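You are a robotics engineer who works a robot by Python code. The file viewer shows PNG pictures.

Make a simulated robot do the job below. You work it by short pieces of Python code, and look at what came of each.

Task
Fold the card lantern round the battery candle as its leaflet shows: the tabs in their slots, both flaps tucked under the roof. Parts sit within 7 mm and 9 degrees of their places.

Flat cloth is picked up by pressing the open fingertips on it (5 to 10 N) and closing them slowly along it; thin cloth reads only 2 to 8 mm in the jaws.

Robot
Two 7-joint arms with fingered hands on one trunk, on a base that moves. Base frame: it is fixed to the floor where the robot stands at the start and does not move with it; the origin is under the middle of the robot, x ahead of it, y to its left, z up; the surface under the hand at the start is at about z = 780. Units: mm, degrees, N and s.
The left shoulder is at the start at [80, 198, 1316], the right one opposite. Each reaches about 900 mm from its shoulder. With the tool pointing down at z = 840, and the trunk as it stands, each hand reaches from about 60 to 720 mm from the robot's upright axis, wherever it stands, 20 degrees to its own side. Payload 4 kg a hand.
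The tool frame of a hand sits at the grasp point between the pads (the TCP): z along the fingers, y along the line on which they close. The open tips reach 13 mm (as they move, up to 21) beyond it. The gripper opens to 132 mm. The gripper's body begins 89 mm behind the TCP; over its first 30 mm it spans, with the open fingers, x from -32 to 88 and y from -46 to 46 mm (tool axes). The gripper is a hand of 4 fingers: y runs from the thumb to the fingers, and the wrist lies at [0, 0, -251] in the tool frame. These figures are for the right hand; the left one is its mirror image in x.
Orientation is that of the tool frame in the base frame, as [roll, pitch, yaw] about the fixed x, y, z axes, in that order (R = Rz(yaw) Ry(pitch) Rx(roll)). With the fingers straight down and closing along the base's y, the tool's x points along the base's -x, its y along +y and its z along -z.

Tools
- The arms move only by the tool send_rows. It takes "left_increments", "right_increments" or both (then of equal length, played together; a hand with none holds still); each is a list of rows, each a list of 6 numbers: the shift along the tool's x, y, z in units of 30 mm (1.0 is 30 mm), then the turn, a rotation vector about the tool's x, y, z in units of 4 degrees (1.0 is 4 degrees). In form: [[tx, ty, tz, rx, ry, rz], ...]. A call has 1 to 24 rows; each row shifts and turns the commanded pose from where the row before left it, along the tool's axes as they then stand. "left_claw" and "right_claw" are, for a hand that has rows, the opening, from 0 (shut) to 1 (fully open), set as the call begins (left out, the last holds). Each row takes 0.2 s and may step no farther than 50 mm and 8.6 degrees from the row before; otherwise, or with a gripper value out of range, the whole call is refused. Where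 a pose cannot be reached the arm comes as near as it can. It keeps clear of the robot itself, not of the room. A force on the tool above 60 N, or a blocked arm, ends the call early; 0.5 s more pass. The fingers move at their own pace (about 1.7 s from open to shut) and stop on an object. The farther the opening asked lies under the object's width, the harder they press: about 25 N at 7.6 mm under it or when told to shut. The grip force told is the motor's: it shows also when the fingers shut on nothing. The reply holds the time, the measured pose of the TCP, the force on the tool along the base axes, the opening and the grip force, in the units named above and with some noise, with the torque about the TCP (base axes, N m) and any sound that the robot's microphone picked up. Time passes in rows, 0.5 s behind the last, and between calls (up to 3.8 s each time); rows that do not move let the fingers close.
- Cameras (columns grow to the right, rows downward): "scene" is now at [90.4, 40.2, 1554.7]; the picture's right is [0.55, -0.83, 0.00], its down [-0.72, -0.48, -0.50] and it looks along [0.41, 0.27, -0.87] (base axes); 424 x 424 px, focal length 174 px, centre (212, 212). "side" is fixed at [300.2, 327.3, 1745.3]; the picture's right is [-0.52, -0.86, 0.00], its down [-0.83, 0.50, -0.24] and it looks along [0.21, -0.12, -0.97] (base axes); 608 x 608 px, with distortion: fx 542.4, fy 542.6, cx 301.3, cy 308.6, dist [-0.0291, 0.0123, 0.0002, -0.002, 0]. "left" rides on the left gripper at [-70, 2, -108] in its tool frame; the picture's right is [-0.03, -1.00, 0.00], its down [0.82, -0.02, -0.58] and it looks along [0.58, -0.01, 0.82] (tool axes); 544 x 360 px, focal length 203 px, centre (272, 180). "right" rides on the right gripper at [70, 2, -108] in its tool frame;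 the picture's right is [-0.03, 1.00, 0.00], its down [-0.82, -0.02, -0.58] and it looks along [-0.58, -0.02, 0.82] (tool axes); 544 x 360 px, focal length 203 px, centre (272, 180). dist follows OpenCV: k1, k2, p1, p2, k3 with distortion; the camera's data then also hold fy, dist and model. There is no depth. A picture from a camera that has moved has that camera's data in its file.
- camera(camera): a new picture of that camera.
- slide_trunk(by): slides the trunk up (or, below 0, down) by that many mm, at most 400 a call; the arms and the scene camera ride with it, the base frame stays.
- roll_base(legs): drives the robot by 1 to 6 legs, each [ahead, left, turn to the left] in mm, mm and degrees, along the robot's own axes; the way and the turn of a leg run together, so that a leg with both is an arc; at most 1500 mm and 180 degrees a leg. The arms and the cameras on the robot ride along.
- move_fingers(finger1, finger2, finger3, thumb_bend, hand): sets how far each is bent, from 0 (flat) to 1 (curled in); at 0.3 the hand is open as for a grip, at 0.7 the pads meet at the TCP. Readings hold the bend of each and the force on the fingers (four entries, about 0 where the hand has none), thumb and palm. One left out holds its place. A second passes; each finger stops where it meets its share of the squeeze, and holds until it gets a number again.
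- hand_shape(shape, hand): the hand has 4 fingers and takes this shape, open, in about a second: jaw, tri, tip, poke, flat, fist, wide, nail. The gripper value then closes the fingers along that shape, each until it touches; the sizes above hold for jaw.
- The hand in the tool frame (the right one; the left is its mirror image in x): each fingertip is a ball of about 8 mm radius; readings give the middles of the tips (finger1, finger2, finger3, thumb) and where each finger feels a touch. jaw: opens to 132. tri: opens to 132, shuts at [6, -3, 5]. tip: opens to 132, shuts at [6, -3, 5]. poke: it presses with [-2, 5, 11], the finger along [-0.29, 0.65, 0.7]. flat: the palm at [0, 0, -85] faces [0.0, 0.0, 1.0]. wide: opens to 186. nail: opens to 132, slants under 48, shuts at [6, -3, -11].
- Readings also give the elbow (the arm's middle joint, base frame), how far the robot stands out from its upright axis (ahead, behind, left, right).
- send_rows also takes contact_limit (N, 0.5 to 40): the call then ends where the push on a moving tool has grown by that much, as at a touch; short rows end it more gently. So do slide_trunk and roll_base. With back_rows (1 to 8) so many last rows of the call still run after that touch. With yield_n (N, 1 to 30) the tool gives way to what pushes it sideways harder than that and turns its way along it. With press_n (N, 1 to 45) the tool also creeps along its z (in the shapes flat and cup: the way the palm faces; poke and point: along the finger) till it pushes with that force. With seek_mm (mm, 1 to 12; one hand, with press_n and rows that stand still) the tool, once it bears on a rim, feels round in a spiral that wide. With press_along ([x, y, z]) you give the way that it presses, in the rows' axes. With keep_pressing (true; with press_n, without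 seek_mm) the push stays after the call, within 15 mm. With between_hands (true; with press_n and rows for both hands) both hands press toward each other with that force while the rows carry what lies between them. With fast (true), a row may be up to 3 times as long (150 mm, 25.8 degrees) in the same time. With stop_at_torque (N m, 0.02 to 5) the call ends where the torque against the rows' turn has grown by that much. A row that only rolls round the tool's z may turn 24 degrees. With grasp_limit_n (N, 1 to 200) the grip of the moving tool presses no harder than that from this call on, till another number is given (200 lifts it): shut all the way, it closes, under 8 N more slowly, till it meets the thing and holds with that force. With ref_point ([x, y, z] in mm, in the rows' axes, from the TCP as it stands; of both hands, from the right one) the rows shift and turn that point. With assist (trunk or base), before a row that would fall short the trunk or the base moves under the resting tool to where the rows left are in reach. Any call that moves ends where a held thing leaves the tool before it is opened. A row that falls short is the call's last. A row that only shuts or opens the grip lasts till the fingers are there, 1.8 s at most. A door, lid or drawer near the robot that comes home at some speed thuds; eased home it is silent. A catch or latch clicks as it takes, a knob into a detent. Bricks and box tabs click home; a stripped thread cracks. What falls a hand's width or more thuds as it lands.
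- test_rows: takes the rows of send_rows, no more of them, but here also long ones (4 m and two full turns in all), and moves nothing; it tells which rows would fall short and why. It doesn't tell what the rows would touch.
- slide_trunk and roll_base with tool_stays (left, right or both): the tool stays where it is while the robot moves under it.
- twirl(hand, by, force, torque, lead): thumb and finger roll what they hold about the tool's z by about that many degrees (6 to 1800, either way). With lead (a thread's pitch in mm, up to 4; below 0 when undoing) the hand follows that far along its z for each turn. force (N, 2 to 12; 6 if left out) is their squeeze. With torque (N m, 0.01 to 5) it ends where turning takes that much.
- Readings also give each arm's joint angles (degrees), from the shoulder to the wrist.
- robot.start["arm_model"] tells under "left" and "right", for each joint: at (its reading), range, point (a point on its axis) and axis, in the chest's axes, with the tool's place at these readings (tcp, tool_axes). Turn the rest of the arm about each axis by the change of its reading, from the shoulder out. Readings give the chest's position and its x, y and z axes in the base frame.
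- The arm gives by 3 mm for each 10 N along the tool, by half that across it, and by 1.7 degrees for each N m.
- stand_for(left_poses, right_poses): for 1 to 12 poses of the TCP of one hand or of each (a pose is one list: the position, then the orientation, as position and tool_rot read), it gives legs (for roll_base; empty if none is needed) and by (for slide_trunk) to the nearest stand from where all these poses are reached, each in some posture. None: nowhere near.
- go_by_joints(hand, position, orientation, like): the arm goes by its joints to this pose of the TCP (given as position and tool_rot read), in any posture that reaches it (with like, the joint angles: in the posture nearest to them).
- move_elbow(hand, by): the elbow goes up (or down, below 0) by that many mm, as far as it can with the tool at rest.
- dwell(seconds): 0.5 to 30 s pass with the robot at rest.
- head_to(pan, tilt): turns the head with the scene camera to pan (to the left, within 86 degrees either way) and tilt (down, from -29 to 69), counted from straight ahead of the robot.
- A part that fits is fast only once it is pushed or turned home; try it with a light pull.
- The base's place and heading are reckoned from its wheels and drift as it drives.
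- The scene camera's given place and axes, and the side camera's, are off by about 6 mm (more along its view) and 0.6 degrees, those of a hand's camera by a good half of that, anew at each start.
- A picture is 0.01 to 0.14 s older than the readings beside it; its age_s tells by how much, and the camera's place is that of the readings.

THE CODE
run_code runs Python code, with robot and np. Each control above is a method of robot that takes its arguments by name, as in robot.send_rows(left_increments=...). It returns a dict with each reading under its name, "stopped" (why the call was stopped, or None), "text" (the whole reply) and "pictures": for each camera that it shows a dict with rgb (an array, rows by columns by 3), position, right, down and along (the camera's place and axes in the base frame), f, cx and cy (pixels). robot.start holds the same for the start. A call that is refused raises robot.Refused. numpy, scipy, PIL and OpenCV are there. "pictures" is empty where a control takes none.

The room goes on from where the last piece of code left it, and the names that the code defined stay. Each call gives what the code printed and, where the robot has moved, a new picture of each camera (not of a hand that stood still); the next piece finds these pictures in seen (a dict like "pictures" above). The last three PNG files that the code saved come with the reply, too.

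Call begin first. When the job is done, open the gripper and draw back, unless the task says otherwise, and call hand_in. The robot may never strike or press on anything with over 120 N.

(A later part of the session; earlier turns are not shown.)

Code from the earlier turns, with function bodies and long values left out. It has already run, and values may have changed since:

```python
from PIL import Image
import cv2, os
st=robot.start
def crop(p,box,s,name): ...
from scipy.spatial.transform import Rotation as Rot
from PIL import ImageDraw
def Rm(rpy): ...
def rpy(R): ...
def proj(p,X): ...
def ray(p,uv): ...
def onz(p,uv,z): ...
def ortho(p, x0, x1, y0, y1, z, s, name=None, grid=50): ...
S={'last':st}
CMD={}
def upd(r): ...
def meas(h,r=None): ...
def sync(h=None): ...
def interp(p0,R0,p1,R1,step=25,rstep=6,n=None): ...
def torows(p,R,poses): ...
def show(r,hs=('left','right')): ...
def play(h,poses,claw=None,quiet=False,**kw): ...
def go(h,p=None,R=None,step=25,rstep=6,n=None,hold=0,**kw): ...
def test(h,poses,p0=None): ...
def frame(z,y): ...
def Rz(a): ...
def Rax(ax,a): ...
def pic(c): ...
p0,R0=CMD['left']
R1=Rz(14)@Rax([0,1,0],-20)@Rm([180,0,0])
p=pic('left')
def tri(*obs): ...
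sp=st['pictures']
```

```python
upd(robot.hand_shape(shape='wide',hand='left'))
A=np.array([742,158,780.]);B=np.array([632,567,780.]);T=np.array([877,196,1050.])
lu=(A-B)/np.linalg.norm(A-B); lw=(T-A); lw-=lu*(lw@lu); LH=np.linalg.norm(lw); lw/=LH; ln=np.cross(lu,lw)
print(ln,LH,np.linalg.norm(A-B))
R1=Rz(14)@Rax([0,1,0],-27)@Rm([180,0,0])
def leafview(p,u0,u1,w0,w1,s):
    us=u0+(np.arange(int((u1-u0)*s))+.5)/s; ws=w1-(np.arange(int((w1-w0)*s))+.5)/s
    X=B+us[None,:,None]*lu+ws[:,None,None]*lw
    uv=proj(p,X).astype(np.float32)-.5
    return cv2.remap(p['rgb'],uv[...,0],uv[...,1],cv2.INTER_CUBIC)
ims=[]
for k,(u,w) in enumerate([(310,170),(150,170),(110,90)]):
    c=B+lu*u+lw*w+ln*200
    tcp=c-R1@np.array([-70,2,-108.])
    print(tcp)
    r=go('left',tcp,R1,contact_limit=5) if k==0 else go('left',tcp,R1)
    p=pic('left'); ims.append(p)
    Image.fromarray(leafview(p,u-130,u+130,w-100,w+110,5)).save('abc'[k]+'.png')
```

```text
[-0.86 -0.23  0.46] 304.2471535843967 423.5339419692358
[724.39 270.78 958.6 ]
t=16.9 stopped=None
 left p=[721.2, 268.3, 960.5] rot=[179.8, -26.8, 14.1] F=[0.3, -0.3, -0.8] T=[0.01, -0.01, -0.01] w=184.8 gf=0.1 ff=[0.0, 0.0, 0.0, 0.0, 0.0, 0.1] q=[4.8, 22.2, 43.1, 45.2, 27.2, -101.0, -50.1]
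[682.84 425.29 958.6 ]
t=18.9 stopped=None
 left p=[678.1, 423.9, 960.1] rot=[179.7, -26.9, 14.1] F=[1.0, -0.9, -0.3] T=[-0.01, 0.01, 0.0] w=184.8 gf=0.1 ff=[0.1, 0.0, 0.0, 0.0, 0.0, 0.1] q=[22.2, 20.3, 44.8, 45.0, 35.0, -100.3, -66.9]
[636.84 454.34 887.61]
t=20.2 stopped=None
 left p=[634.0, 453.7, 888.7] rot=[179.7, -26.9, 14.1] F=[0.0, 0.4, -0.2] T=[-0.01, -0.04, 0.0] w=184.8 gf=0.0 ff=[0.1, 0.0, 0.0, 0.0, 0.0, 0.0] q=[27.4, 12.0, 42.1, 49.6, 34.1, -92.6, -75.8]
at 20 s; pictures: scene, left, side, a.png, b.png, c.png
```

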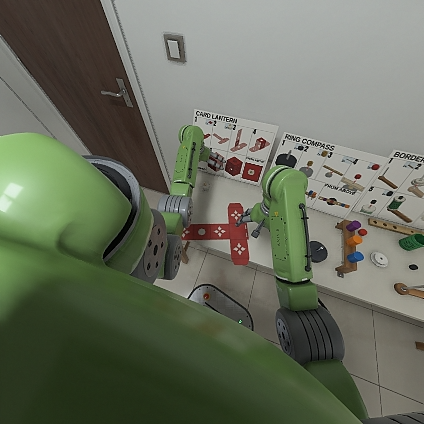

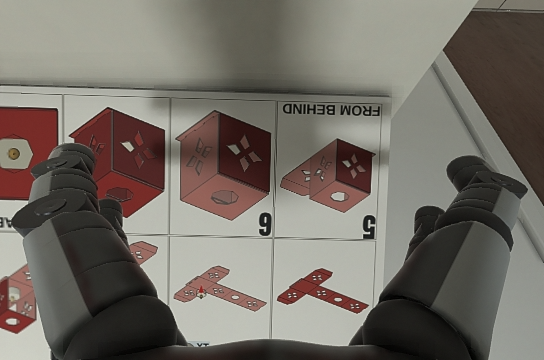

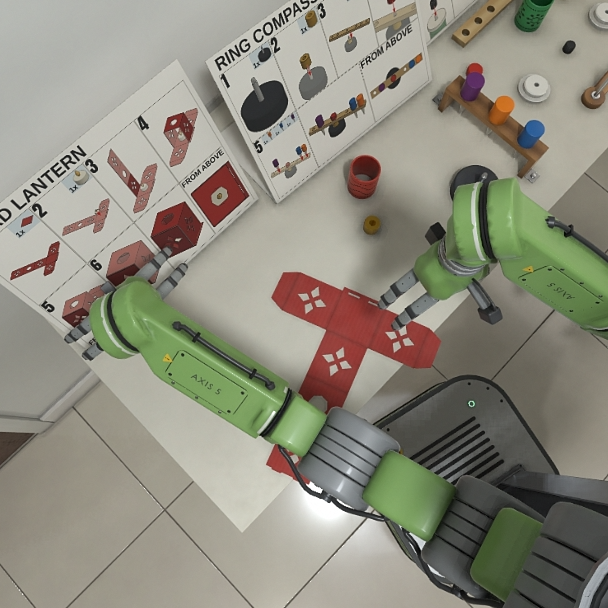

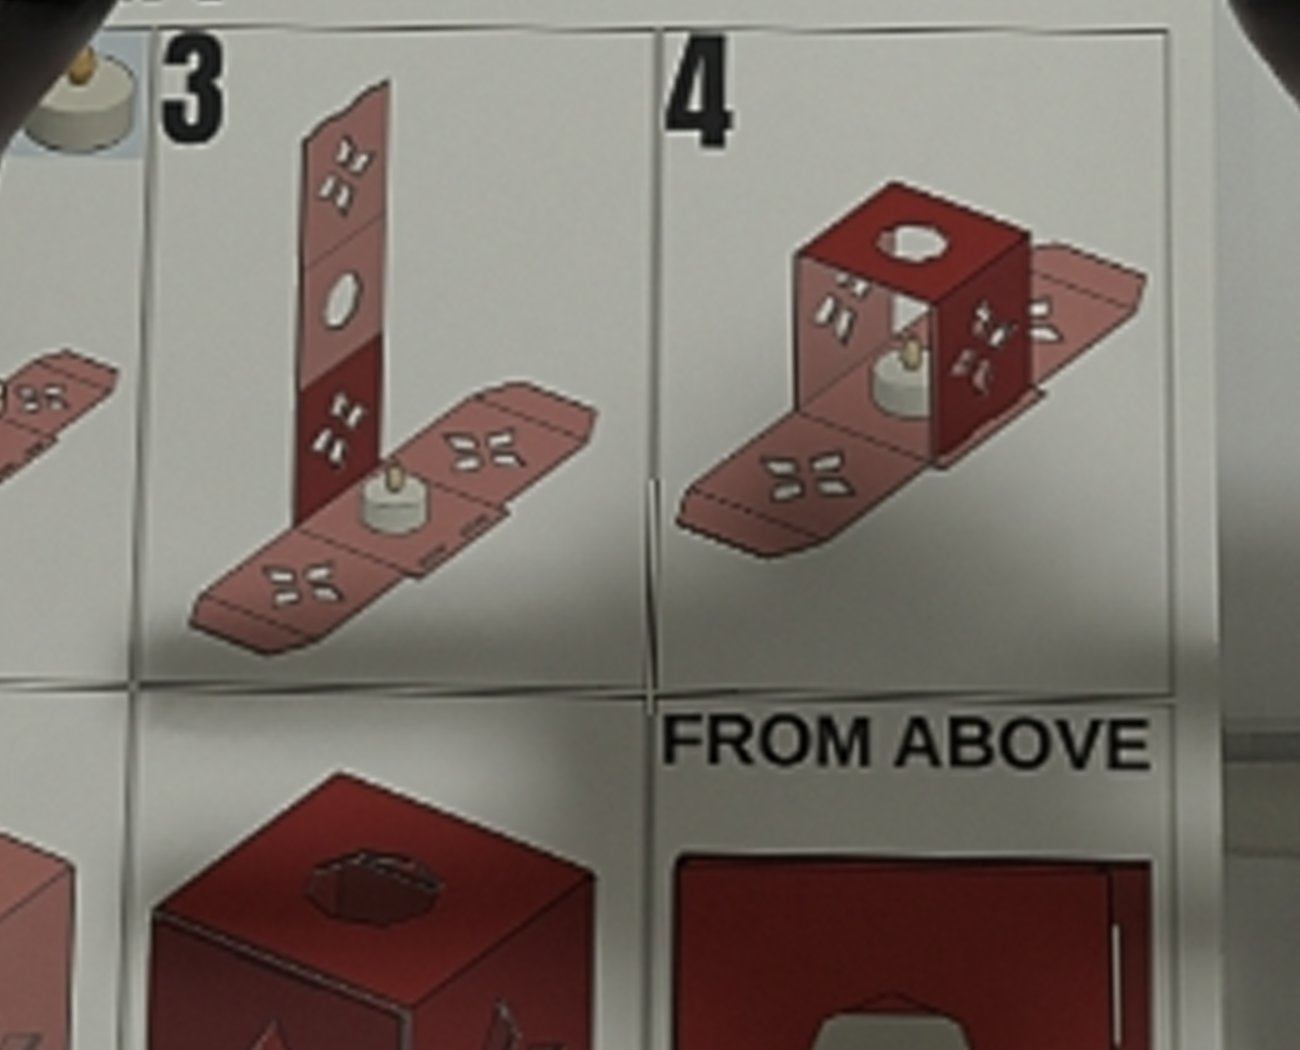

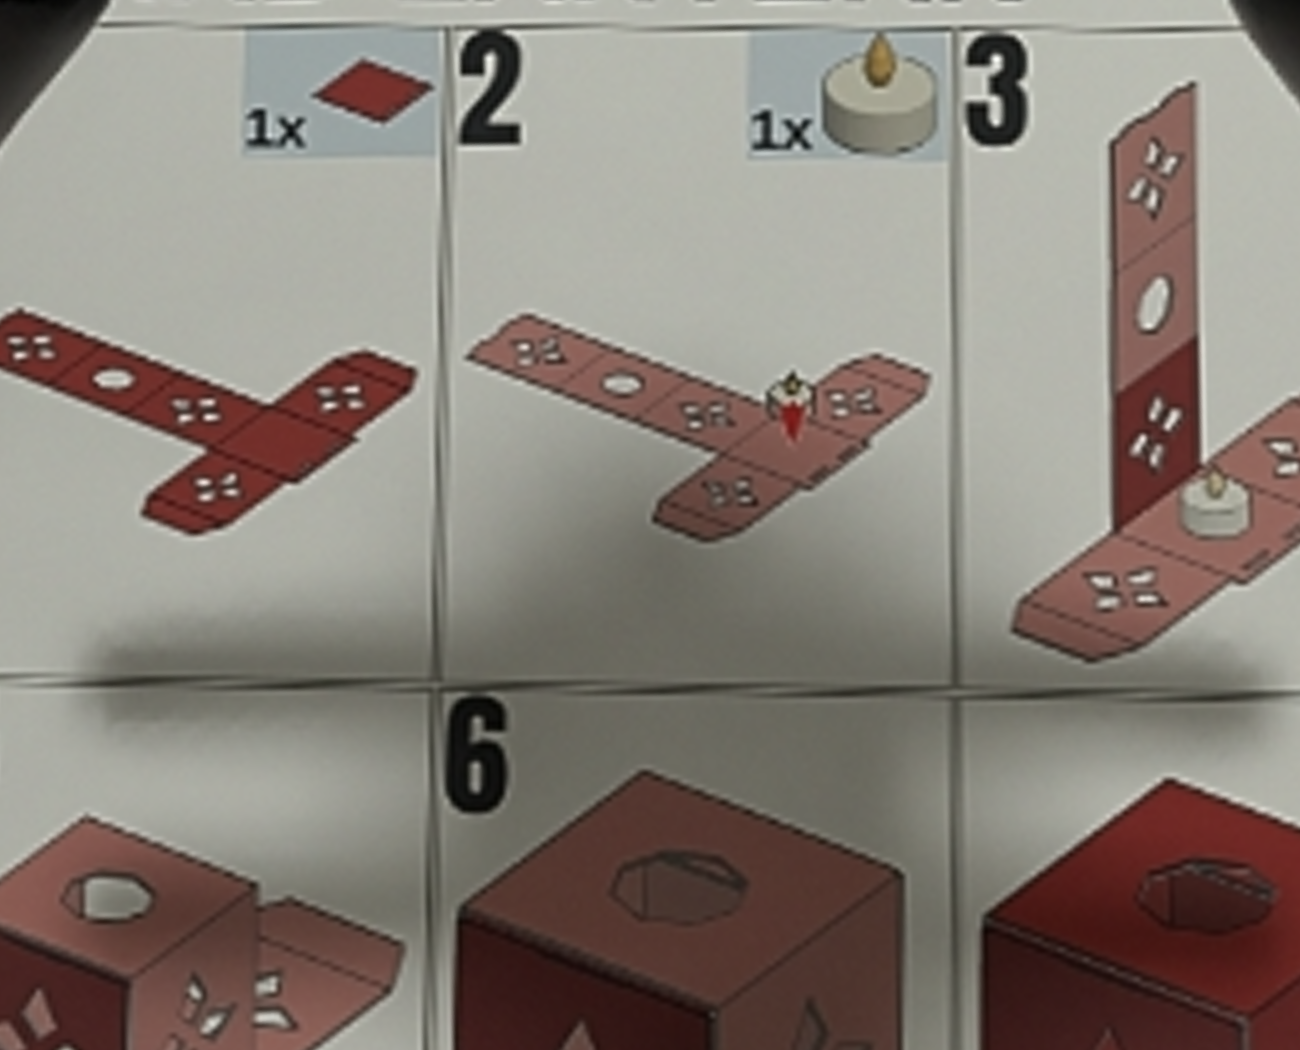

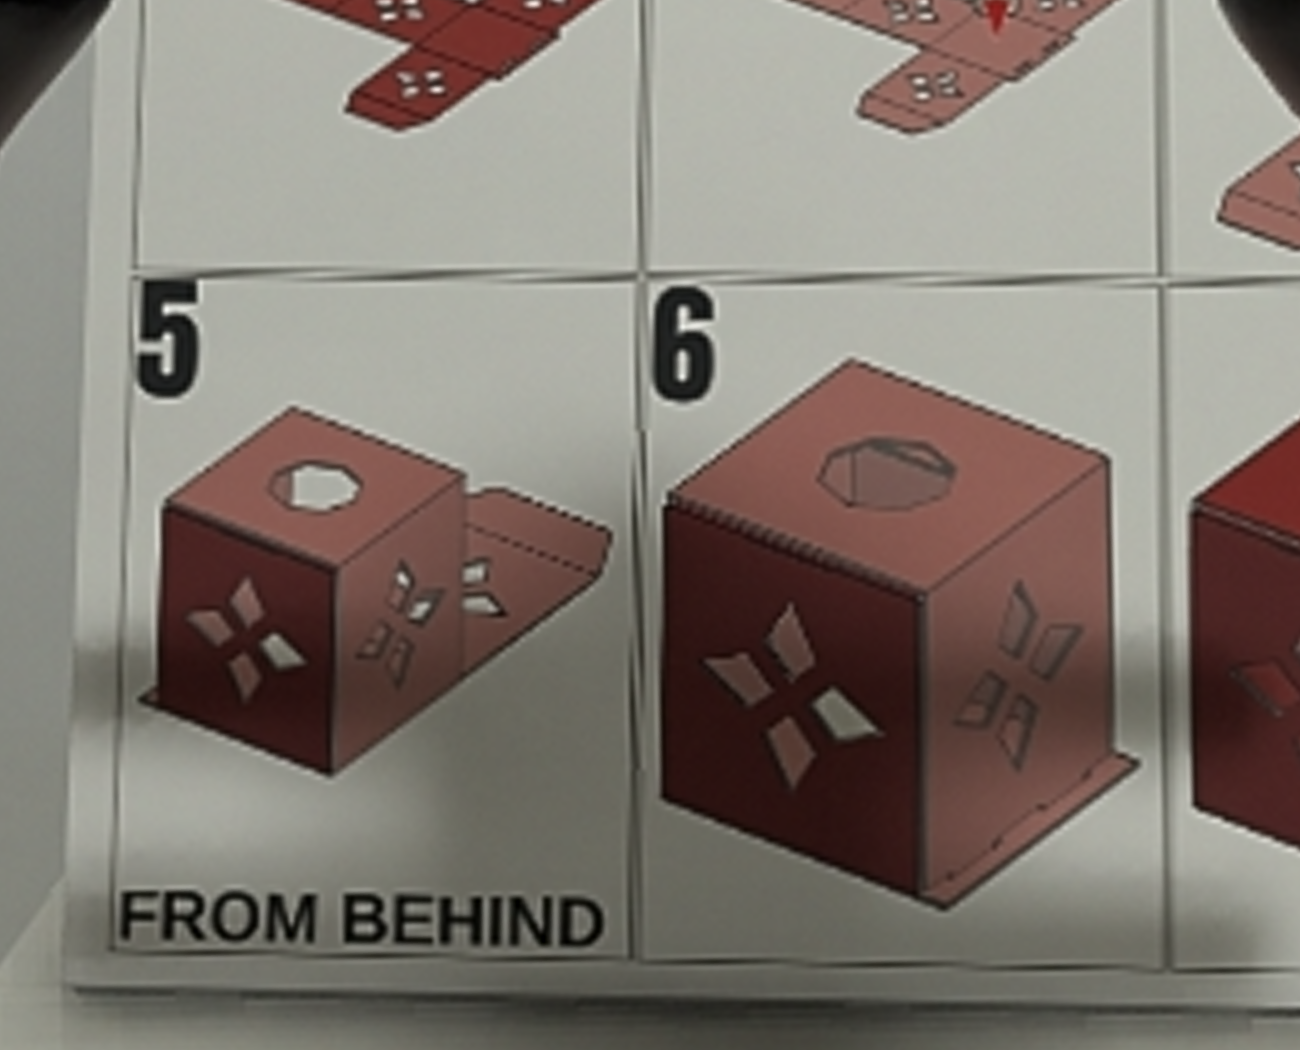

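```python
u,w=350,90
c=B+lu*u+lw*w+ln*200
tcp=c-R1@np.array([-70,2,-108.])
go('left',tcp,R1)
p=pic('left'); ims.append(p)
Image.fromarray(leafview(p,u-140,u+90,w-100,w+70,6)).save('a.png')
RD=Rz(14)@Rm([180,0,0])
go('left',[560,400,900],RD)
p=pic('left'); pc1=p
crop(p,(136,0,408,200),4,'b.png')
```

```text
t=22.7 stopped=None
 left p=[697.8, 221.9, 888.5] rot=[179.8, -26.9, 14.1] F=[-0.3, 0.6, 0.2] T=[0.01, 0.0, -0.04] w=184.8 gf=0.1 ff=[0.0, 0.1, 0.0, 0.0, 0.0, 0.0] q=[-0.5, 13.5, 42.8, 46.2, 20.5, -91.0, -48.5]
t=25.1 stopped=None
 left p=[557.9, 398.7, 901.9] rot=[179.9, 0.2, 13.9] F=[-0.1, -0.6, 0.0] T=[0.0, 0.02, 0.03] w=184.8 gf=0.0 ff=[0.1, 0.0, 0.0, 0.1, 0.0, 0.0] q=[22.8, 14.2, 54.6, 34.9, 47.3, -130.3, -51.6]
at 25 s; pictures: scene, left, side, a.png, b.png
```

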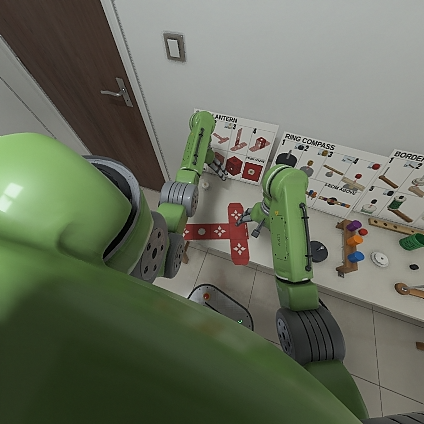

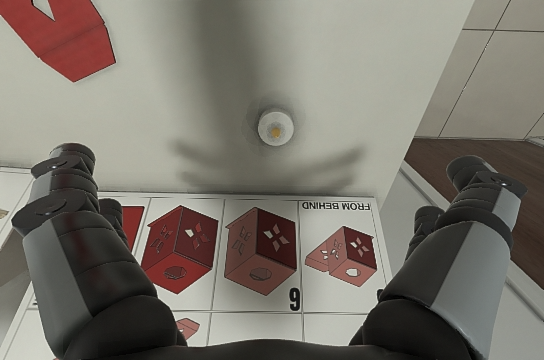

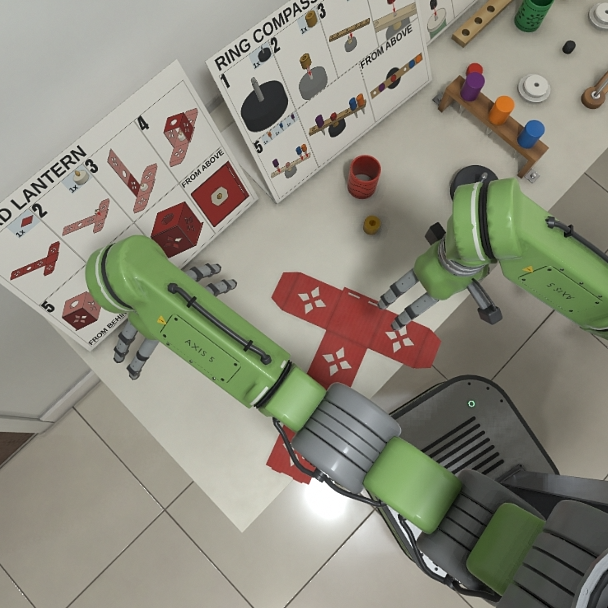

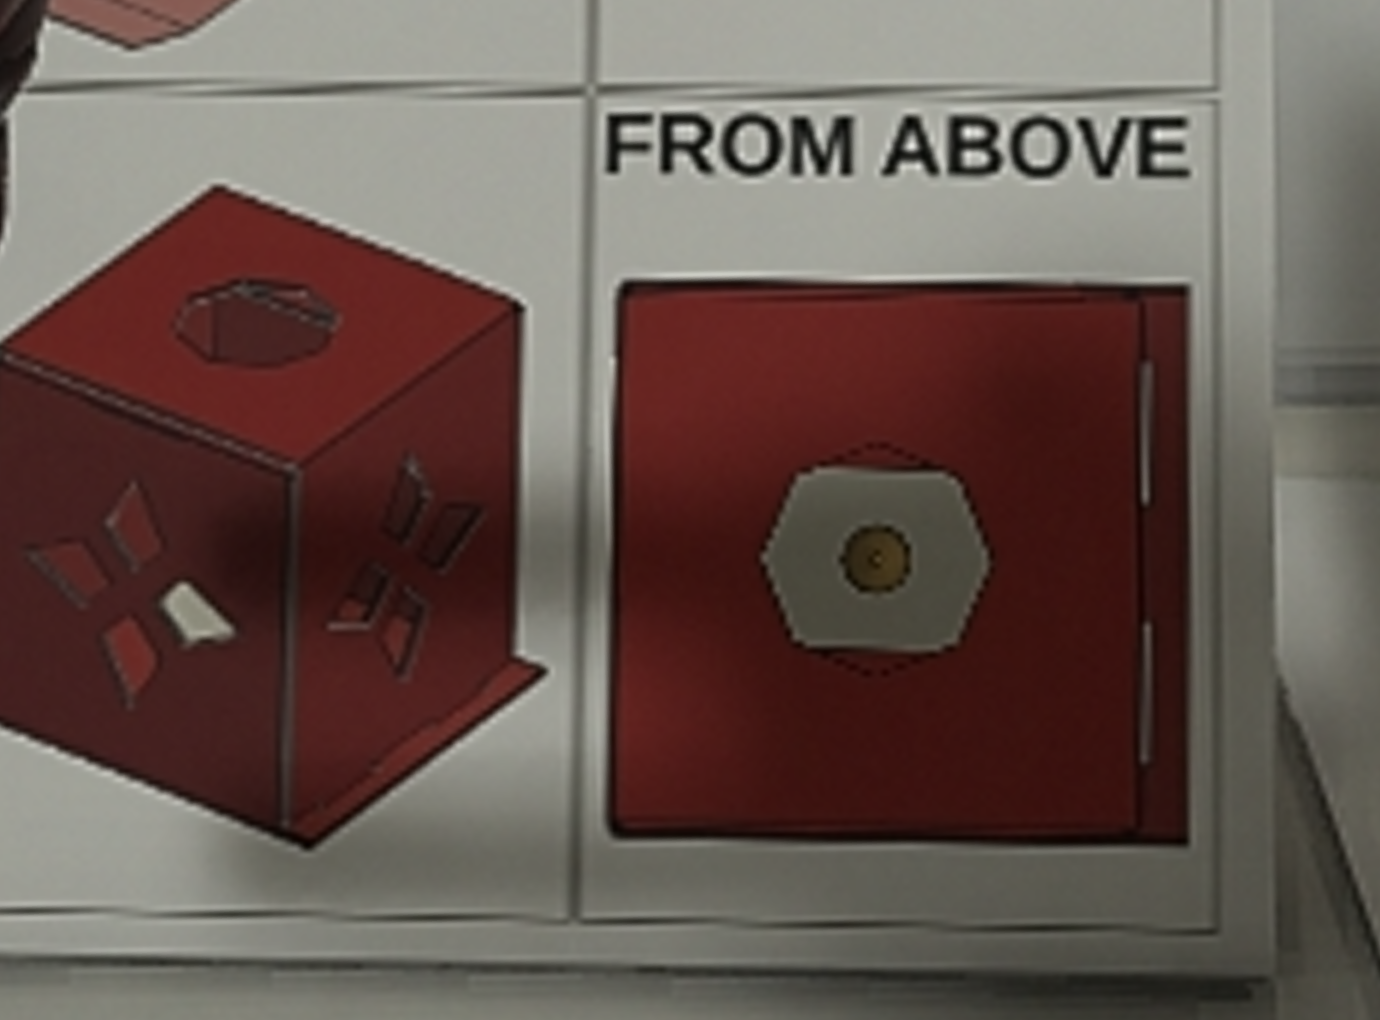

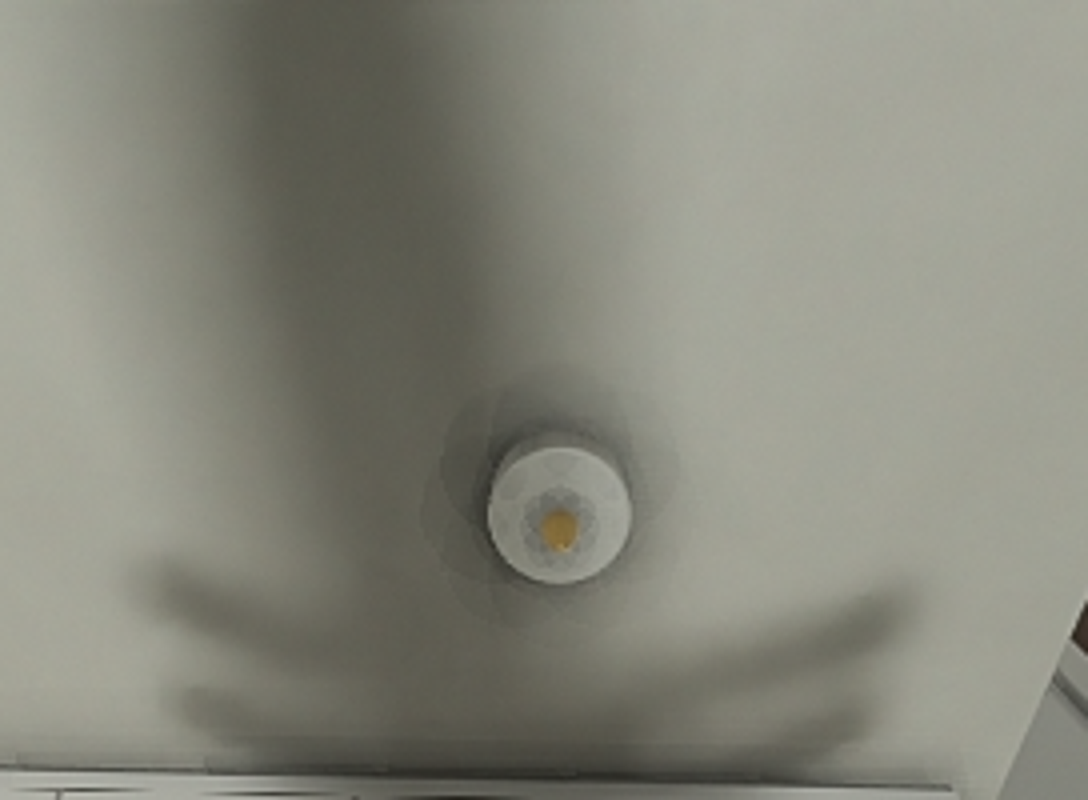

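```python
go('right',[400,-150,990])
V=[]
def snap(h,tag=None):
    r=upd(robot.dwell(seconds=0.5))
    p=pic(h); p['tcp']=meas(h,r); p['hand']=h; V.append(p); return p
RN=Rz(35)@Rm([180,0,0])
go('left',[440,125,850],RN)
p=snap('left'); crop(p,(0,0,544,360),2.5,'a.png')
ortho(p,330,560,0,260,781,5,'b.png',grid=20)
ps=pic('side'); 
```

```text
t=26.3 stopped=None
 right p=[390.7, -12.9, 980.0] rot=[-179.9, -0.1, -179.9] F=[0.3, 1.4, -0.8] T=[-0.01, 0.01, -0.02] w=132.0 gf=0.1 ff=[0.0, 0.0, 0.1, 0.1, 0.1, 0.0] q=[-30.6, -33.5, 95.6, 56.1, 105.5, 164.2, 46.1]
t=29.4 stopped=None
 left p=[437.6, 121.6, 854.9] rot=[179.9, 0.0, 34.8] F=[0.2, 0.1, -0.2] T=[-0.03, -0.01, -0.05] w=184.8 gf=0.0 ff=[0.0, 0.0, 0.0, 0.1, 0.0, 0.0] q=[-11.9, -33.4, 82.2, 51.6, 44.0, -125.0, 0.6]
at 30 s; pictures: scene, right, left, side, a.png, b.png
```

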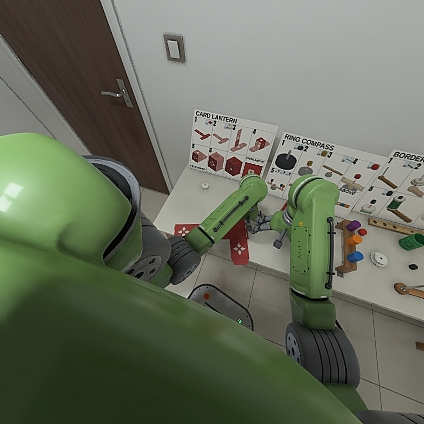

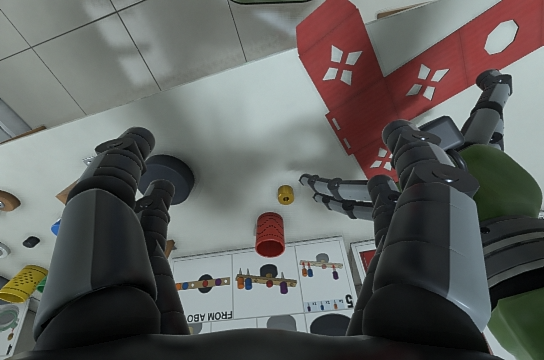

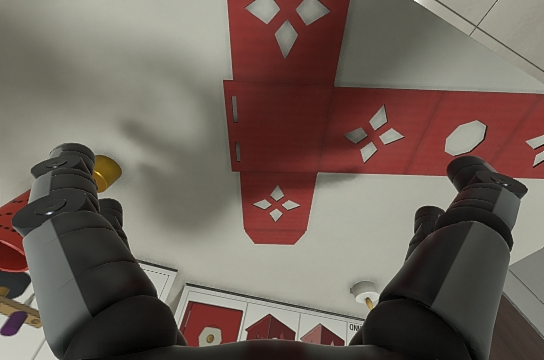

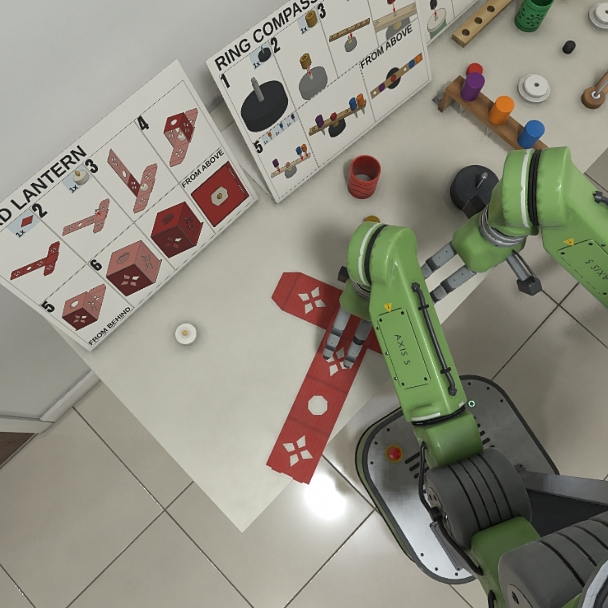

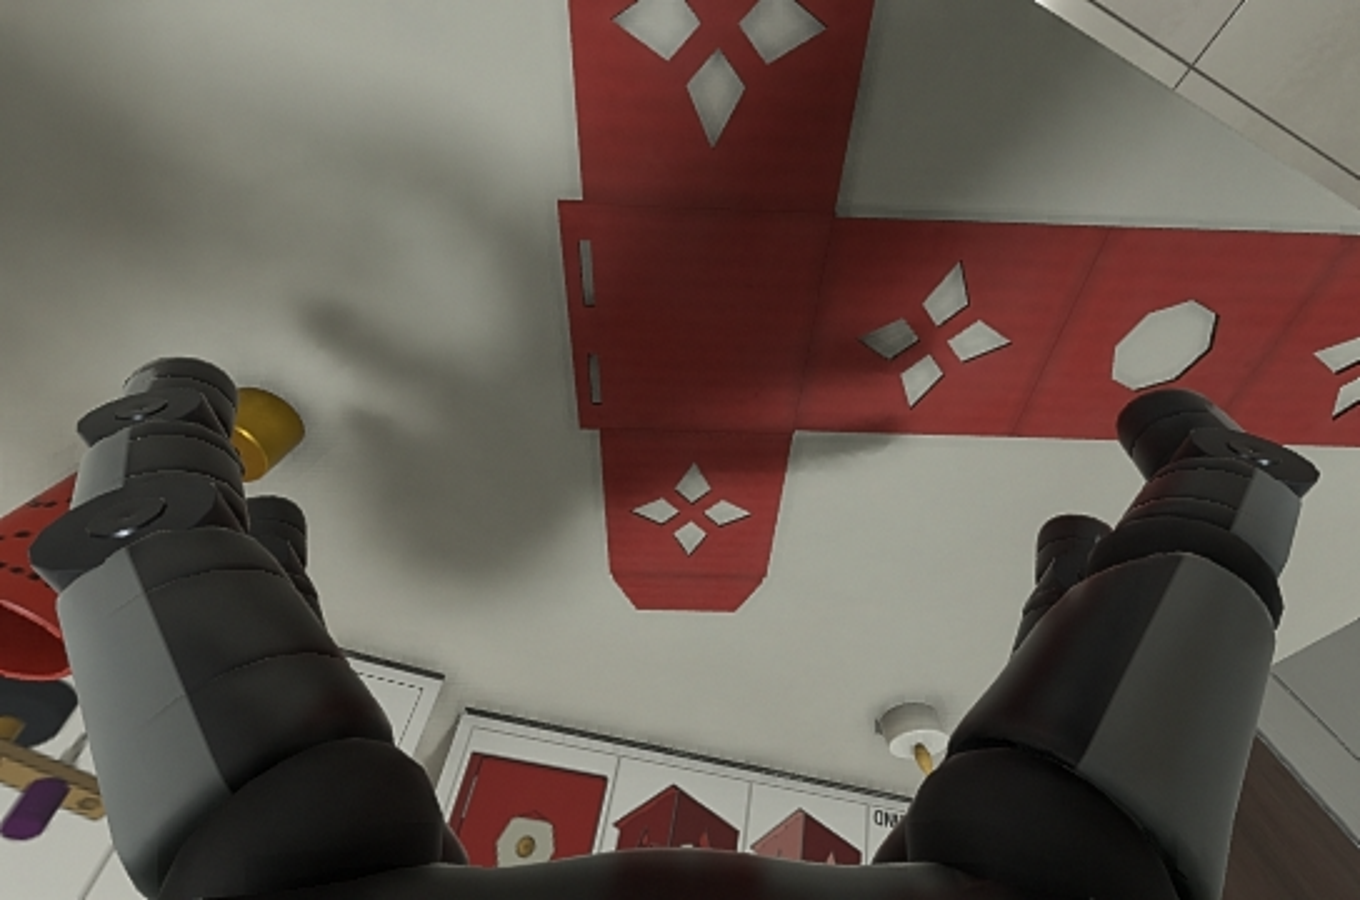

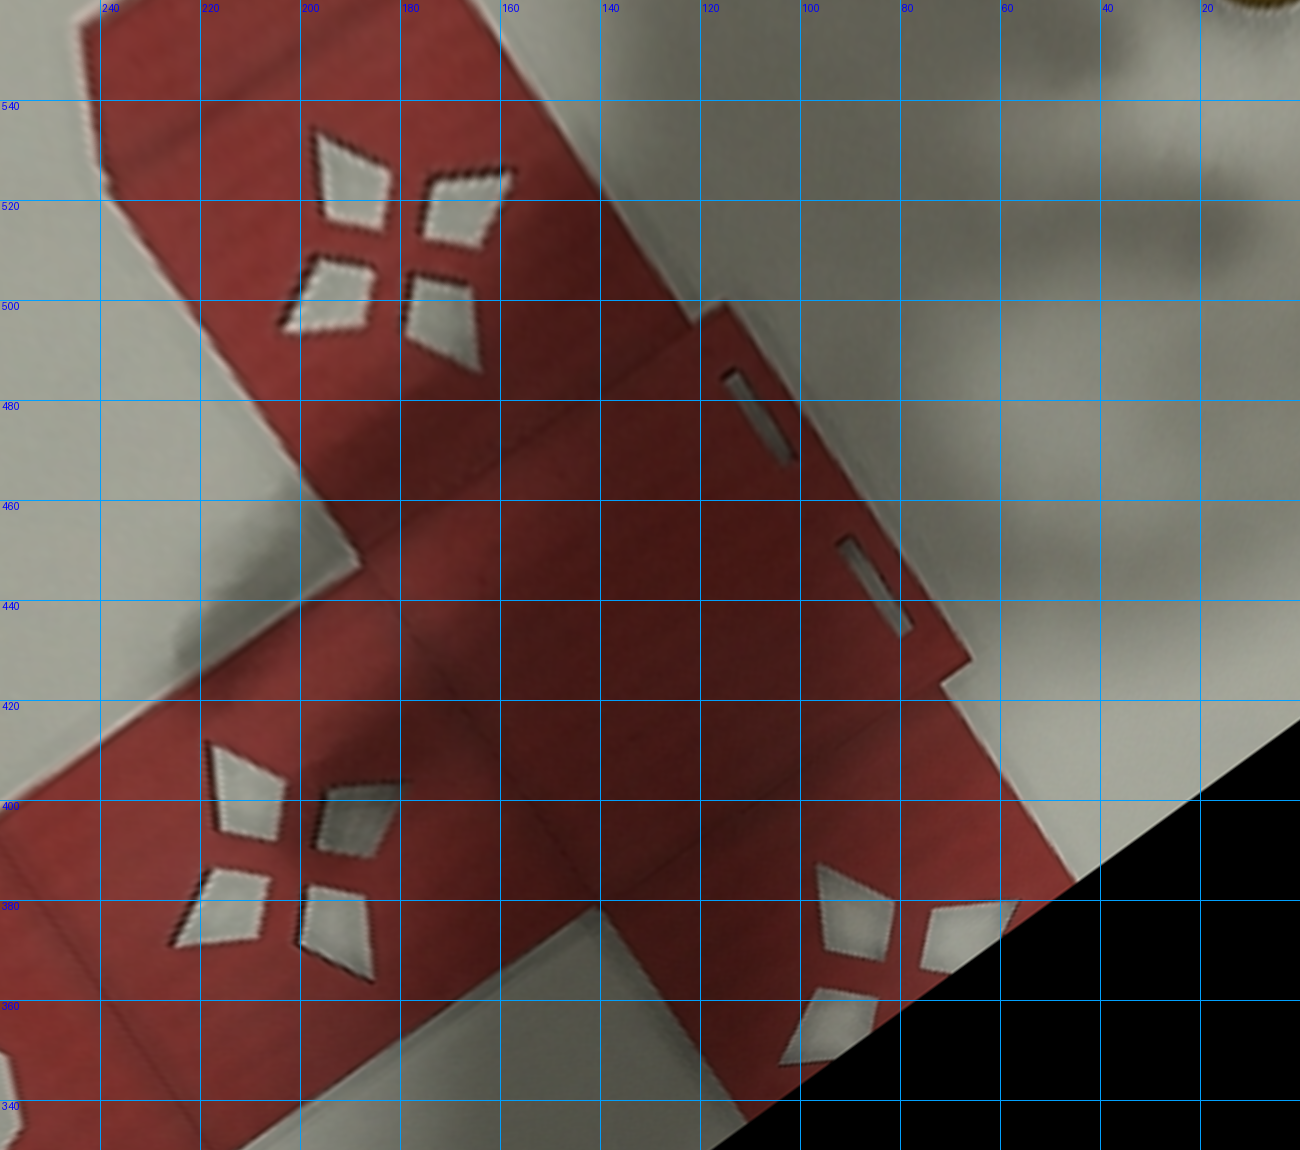

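```python
from scipy.optimize import least_squares
AM=st['arm_model']
def fk(h,q,chest=None,full=False):
    m=AM[h]; 
    if chest is None: chest=(np.array(S['last']['chest position']),np.array(S['last']['chest axes']).T)
    R=np.eye(3);t=np.zeros(3);pts=[]
    for i in range(7):
        a=np.array(m['axis'][i]);a=a/np.linalg.norm(a);c=np.array(m['point'][i])
        pts.append(R@c+t)
        Q=Rot.from_rotvec(a*np.radians(q[i]-m['at'][i])).as_matrix()
        t=R@(c-Q@c)+t;R=R@Q
    p=R@np.array(m['tcp'])+t; RR=R@np.array(m['tool_axes']).T
    p=chest[1]@p+chest[0];RR=chest[1]@RR
    if full: return p,RR,np.array([chest[1]@x+chest[0] for x in pts])
    return p,RR
r=S['last']
for h in ('left','right'):
    p,RR,pts=fk(h,r[h+'_joint angles'],full=True); print(p,rpy(RR),r[h+'_position'],r[h+'_tool_rot']);print(pts, r[h+'_elbow'])
print(r['chest position'],r['chest axes'])
def ik(h,p,R,q0,chest=None,margin=2,wq=0.02):
    rg=np.array(AM[h]['range']);lo=rg[:,0]+margin;hi=rg[:,1]-margin
    q0=np.clip(q0,lo+.01,hi-.01)
    def f(q):
        pp,RR=fk(h,q,chest)
        return np.r_[pp-p,np.degrees(Rot.from_matrix(R.T@RR).as_rotvec())*3,wq*(q-q0)]
    s=least_squares(f,q0,bounds=(lo,hi),max_nfev=60)
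    e=f(s.x); return s.x,np.linalg.norm(e[:3]),np.linalg.norm(e[3:6])/3
def play(h,poses,claw=None,quiet=False,**kw):
    r=None
    for i in range(0,len(poses),24):
        ch=poses[i:i+24]
        a={h+'_increments':torows(*CMD[h],ch)}
        if claw is not None: a[h+'_claw']=claw
        r=upd(robot.send_rows(**a,**kw))
        pm,Rmm=meas(h)
        e=np.linalg.norm(pm-ch[-1][0]); ea=np.degrees(Rot.from_matrix(Rmm.T@ch[-1][1]).magnitude())
        if r['stopped'] or kw.get('press_n') or kw.get('yield_n'):
            sync(h)
            if r['stopped']: break
        elif e>9 or ea>4:
            print('!!! SHORT',e,ea,[l for l in r['text'].split('\n') if not l.startswith(('left_','right_'))]); sync(h); r['short']=True; break
        else: CMD[h]=ch[-1]
    if not quiet: show(r,(h,))
    return r
sync()
print(S['last']['text'])
```

```text
[435.94 122.16 854.66] [179.82   0.12  34.82] [439.3, 123.3, 853.7] [179.8, 0.1, 34.8]
[[  79.04  196.62 1411.15]
 [  79.01  196.76 1311.15]
 [ -11.24  215.56 1170.81]
 [ 135.64  185.24 1086.99]
 [ 236.02  164.52 1068.92]
 [ 435.86  123.04 1106.06]
 [ 435.92  122.79 1036.06]] [137.9, 187.6, 1083.2]
[388.97 -16.47 981.81] [ 179.83    0.32 -179.96] [390.0, -15.6, 980.9] [179.8, 0.1, -179.9]
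[[  79.04 -198.38 1410.83]
 [  79.   -198.29 1310.73]
 [  -0.52 -244.82 1170.3 ]
 [ 141.12 -161.65 1119.93]
 [ 230.06 -109.54 1134.58]
 [ 387.53  -17.19 1233.1 ]
 [ 387.96  -17.   1163.11]] [140.0, -161.4, 1117.3]
[1.1, 0.8, 1310.8] [[1.0, 0.0, -0.0014], [0.0, 1.0, -0.0002], [0.0014, 0.0002, 1.0]]
clock: 29.9
left_position: [439.3, 123.3, 853.7]
left_tool_rot: [179.8, 0.1, 34.8]
left_force: [-0.5, -0.4, 0.1]
left_mean force: [0.25, 0.18, 0.19]
left_torque: [-0.05, 0.0, -0.05]
left_gripper_width: 184.8
left_finger_force: 0.1
left_shape: wide
left_bend: [0.03, 0.03, 0.03, 0.0]
left_finger forces: [0.0, 0.0, 0.0, 0.0, 0.1, 0.1]
left_fingertips: [[-18.1, 100.1, -13.1], [18.1, 101.2, -12.5], [18.1, -100.6, -12.4], [-18.3, -100.6, -13.7]]
left_joint angles: [-11.7, -33.3, 82.0, 51.6, 44.0, -124.8, 0.3]
left_elbow: [137.9, 187.6, 1083.2]
right_position: [390.0, -15.6, 980.9]
right_tool_rot: [179.8, 0.1, -179.9]
right_force: [0.2, -0.8, 0.0]
right_mean force: [-0.21, -0.17, -0.43]
right_torque: [-0.01, 0.03, -0.01]
right_gripper_width: 131.5
right_finger_force: 0.2
right_shape: jaw
right_bend: [0.3, 0.3, 0.3, 0.3]
right_finger forces: [0.1, 0.1, 0.0, 0.0, 0.0, 0.0]
right_fingertips: [[17.4, 73.4, 4.8], [-17.6, 74.2, 5.1], [-17.9, -74.0, 5.3], [17.9, -73.7, 4.7]]
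right_touch: [[18.1, 80.3, 2.6], -, -, -]
right_joint angles: [-30.4, -33.3, 94.1, 57.5, 106.0, 163.6, 46.4]
right_elbow: [140.0, -161.4, 1117.3]
trunk travel left (down, up): [-719.0, 121.0]
robot x, y, heading: [-0.8, -0.6, -0.1]
stands out: [524.0, 275.0, 280.0, 322.0]
chest position: [1.1, 0.8, 1310.8]
chest axes: [[1.0, 0.0, -0.0014], [0.0, 1.0, -0.0002], [0.0014, 0.0002, 1.0]]
head pan, tilt: [33.5, 60.1]
at 30 s; pictures: none, as the robot has not moved
```

```python
r=go('left',[420,250,852],RN)
p=snap('left')
q,e,ea=ik('right',np.array([470,-230,1000.]),Rm([180,0,180]),S['last']['right_joint angles']);print(q,e,ea)
test('right',[(np.array([470,-30,990.]),Rm([180,0,180])),(np.array([500,-230,1000.]),Rm([180,0,180]))])
go('left',[335,310,850],RN)
p=snap('left'); crop(p,(0,0,544,360),2.5,'a.png')
print(S['last']['text'])
```

```text
t=31.6 stopped=None
 left p=[418.4, 249.5, 850.5] rot=[-180.0, 0.0, 35.4] F=[-0.6, 0.5, 0.2] T=[-0.01, 0.01, 0.01] w=184.8 gf=0.0 ff=[0.0, 0.0, 0.0, 0.0, 0.0, 0.1] q=[8.6, -39.2, 81.5, 58.8, 44.3, -125.8, -19.0]
[  4.67 -23.61  93.    49.6  107.52 162.    12.88] 3.996086704236344 1.4362597946073425
every row is in reach
right fingertips at the last pose, as now bent (base frame): [[481.0, -156.0, 995.0], [517.0, -156.0, 995.0], [517.0, -304.0, 995.0], [481.0, -304.0, 995.0]]
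t=33.5 stopped=stopped in row 3 (left hand): the arm was blocked (arm near the robot's body); the commanded pose is now the measured one
 left p=[397.9, 263.4, 850.7] rot=[-179.9, -0.1, 35.4] F=[-0.1, -0.7, -0.6] T=[0.0, 0.03, 0.02] w=184.8 gf=0.1 ff=[0.1, 0.0, 0.0, 0.0, 0.1, 0.0] q=[11.6, -39.5, 74.1, 71.1, 49.3, -133.7, -16.8]
clock: 34.0
left_position: [395.8, 264.0, 852.0]
left_tool_rot: [-179.9, -0.1, 35.4]
left_force: [0.3, -0.7, -0.9]
left_mean force: [0.14, -0.05, -0.22]
left_torque: [-0.02, 0.0, 0.01]
left_gripper_width: 184.8
left_finger_force: 0.0
left_shape: wide
left_bend: [0.03, 0.03, 0.03, 0.0]
left_finger forces: [0.1, 0.0, 0.0, 0.0, 0.1, 0.0]
left_fingertips: [[-18.1, 100.1, -13.1], [18.1, 101.2, -12.5], [18.1, -100.6, -12.4], [-18.3, -100.6, -13.7]]
left_joint angles: [11.6, -39.5, 74.1, 71.1, 49.3, -133.7, -16.8]
left_elbow: [100.5, 199.8, 1057.6]
right_position: [392.5, -15.5, 979.9]
right_tool_rot: [179.8, 0.1, -179.9]
right_force: [-0.3, -0.6, -0.2]
right_mean force: [-0.2, -0.13, 0.23]
right_torque: [-0.01, -0.02, 0.0]
right_gripper_width: 131.5
right_finger_force: 0.1
right_shape: jaw
right_bend: [0.3, 0.3, 0.3, 0.3]
right_finger forces: [0.0, 0.0, 0.0, 0.0, 0.0, 0.0]
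right_fingertips: [[17.7, 73.9, 5.1], [-17.6, 74.2, 5.1], [-17.9, -74.0, 5.3], [17.9, -73.7, 4.7]]
right_joint angles: [-30.4, -33.5, 96.3, 55.9, 104.8, 165.0, 45.1]
right_elbow: [141.9, -159.6, 1116.8]
trunk travel left (down, up): [-712.0, 128.0]
robot x, y, heading: [-0.8, -0.6, -0.1]
stands out: [483.0, 275.0, 370.0, 322.0]
chest position: [1.5, -0.1, 1302.5]
chest axes: [[1.0, 0.0, -0.0011], [0.0, 1.0, -0.0005], [0.0011, 0.0005, 1.0]]
head pan, tilt: [33.5, 60.1]
stops so far: 1
at 34 s; pictures: scene, left, side, a.png
```

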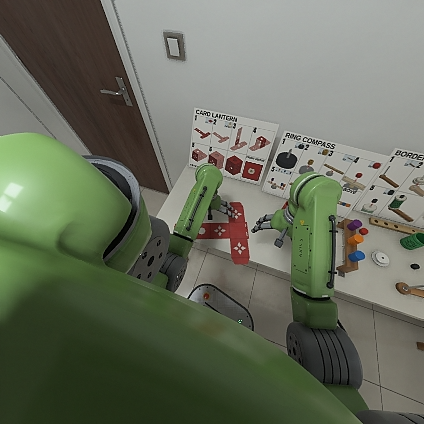

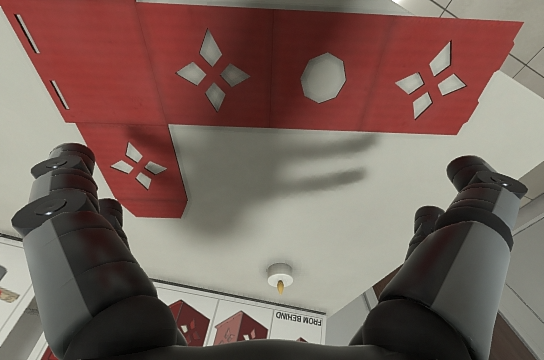

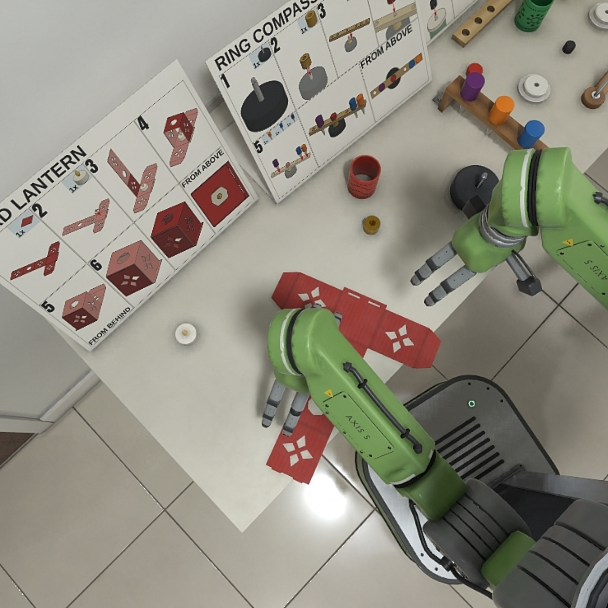

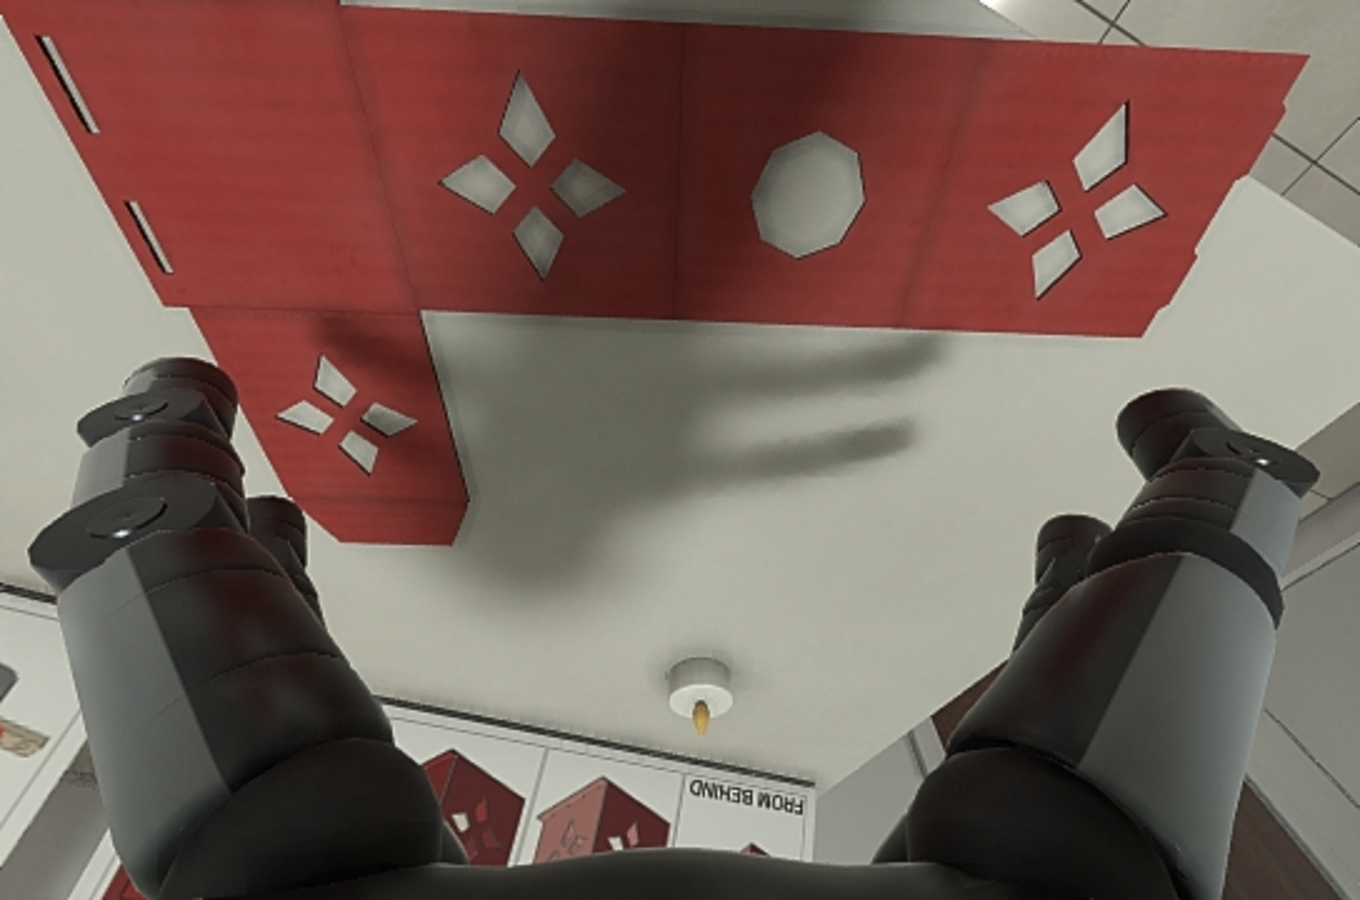

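```python
go('right',[470,-30,990.],Rm([180,0,180]))
go('right',[500,-230,1000.],Rm([180,0,180]))
NF={'o':np.array([438,130,781.]),'a':-55.3}
def nR(): return Rz(NF['a'])
def N(u,v,w=0): return NF['o']+nR()@np.array([u,v,w],float)
def toN(X): return (np.asarray(X)-NF['o'])@nR()
def northo(p,u0,u1,v0,v1,w,s,name=None,grid=20):
    H=int((v1-v0)*s);W=int((u1-u0)*s)
    us=u0+(np.arange(W)+.5)/s; vs=v1-(np.arange(H)+.5)/s
    X=np.stack([np.repeat(us[None],H,0),np.repeat(vs[:,None],W,1),np.full((H,W),w)],-1)@nR().T+NF['o']
    uv=proj(p,X).astype(np.float32)-0.5
    im=Image.fromarray(cv2.remap(p['rgb'],uv[...,0],uv[...,1],cv2.INTER_CUBIC)); d=ImageDraw.Draw(im)
    if grid:
        for u in range(int(np.ceil(u0/grid))*grid,int(u1),grid):
            d.line([((u-u0)*s,0),((u-u0)*s,H)],fill=(0,160,255)); d.text(((u-u0)*s+2,2),str(u),fill=(0,0,255))
        for v in range(int(np.ceil(v0/grid))*grid,int(v1),grid):
            d.line([(0,(v1-v)*s),(W,(v1-v)*s)],fill=(0,160,255)); d.text((2,(v1-v)*s),str(v),fill=(0,0,255))
    if name: im.save(name)
    return im
northo(V[2],-310,70,-60,170,0,4,'a.png',grid=50)
northo(V[0],-210,70,-100,170,0,4,'b.png',grid=50)
northo(pic('side'),-310,70,-170,170,0,4,'c.png',grid=50)
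```

```text
t=35.3 stopped=None
 right p=[471.6, -31.1, 989.9] rot=[179.8, 0.0, 180.0] F=[-0.3, 0.8, -0.9] T=[0.03, 0.0, 0.0] w=131.5 gf=0.0 ff=[0.0, 0.1, 0.0, 0.1, 0.0, 0.0] q=[-23.0, -12.2, 86.6, 43.4, 107.8, 162.0, 40.7]
t=38.2 stopped=None
 right p=[501.3, -229.6, 1001.1] rot=[179.8, 0.3, 180.0] F=[0.0, -0.6, 0.4] T=[0.0, 0.0, -0.03] w=131.5 gf=0.0 ff=[0.0, 0.0, 0.0, 0.0, 0.0, 0.0] q=[4.6, -14.7, 93.1, 38.3, 111.9, 157.6, 17.1]
at 38 s; pictures: scene, right, side, a.png, b.png, c.png
```

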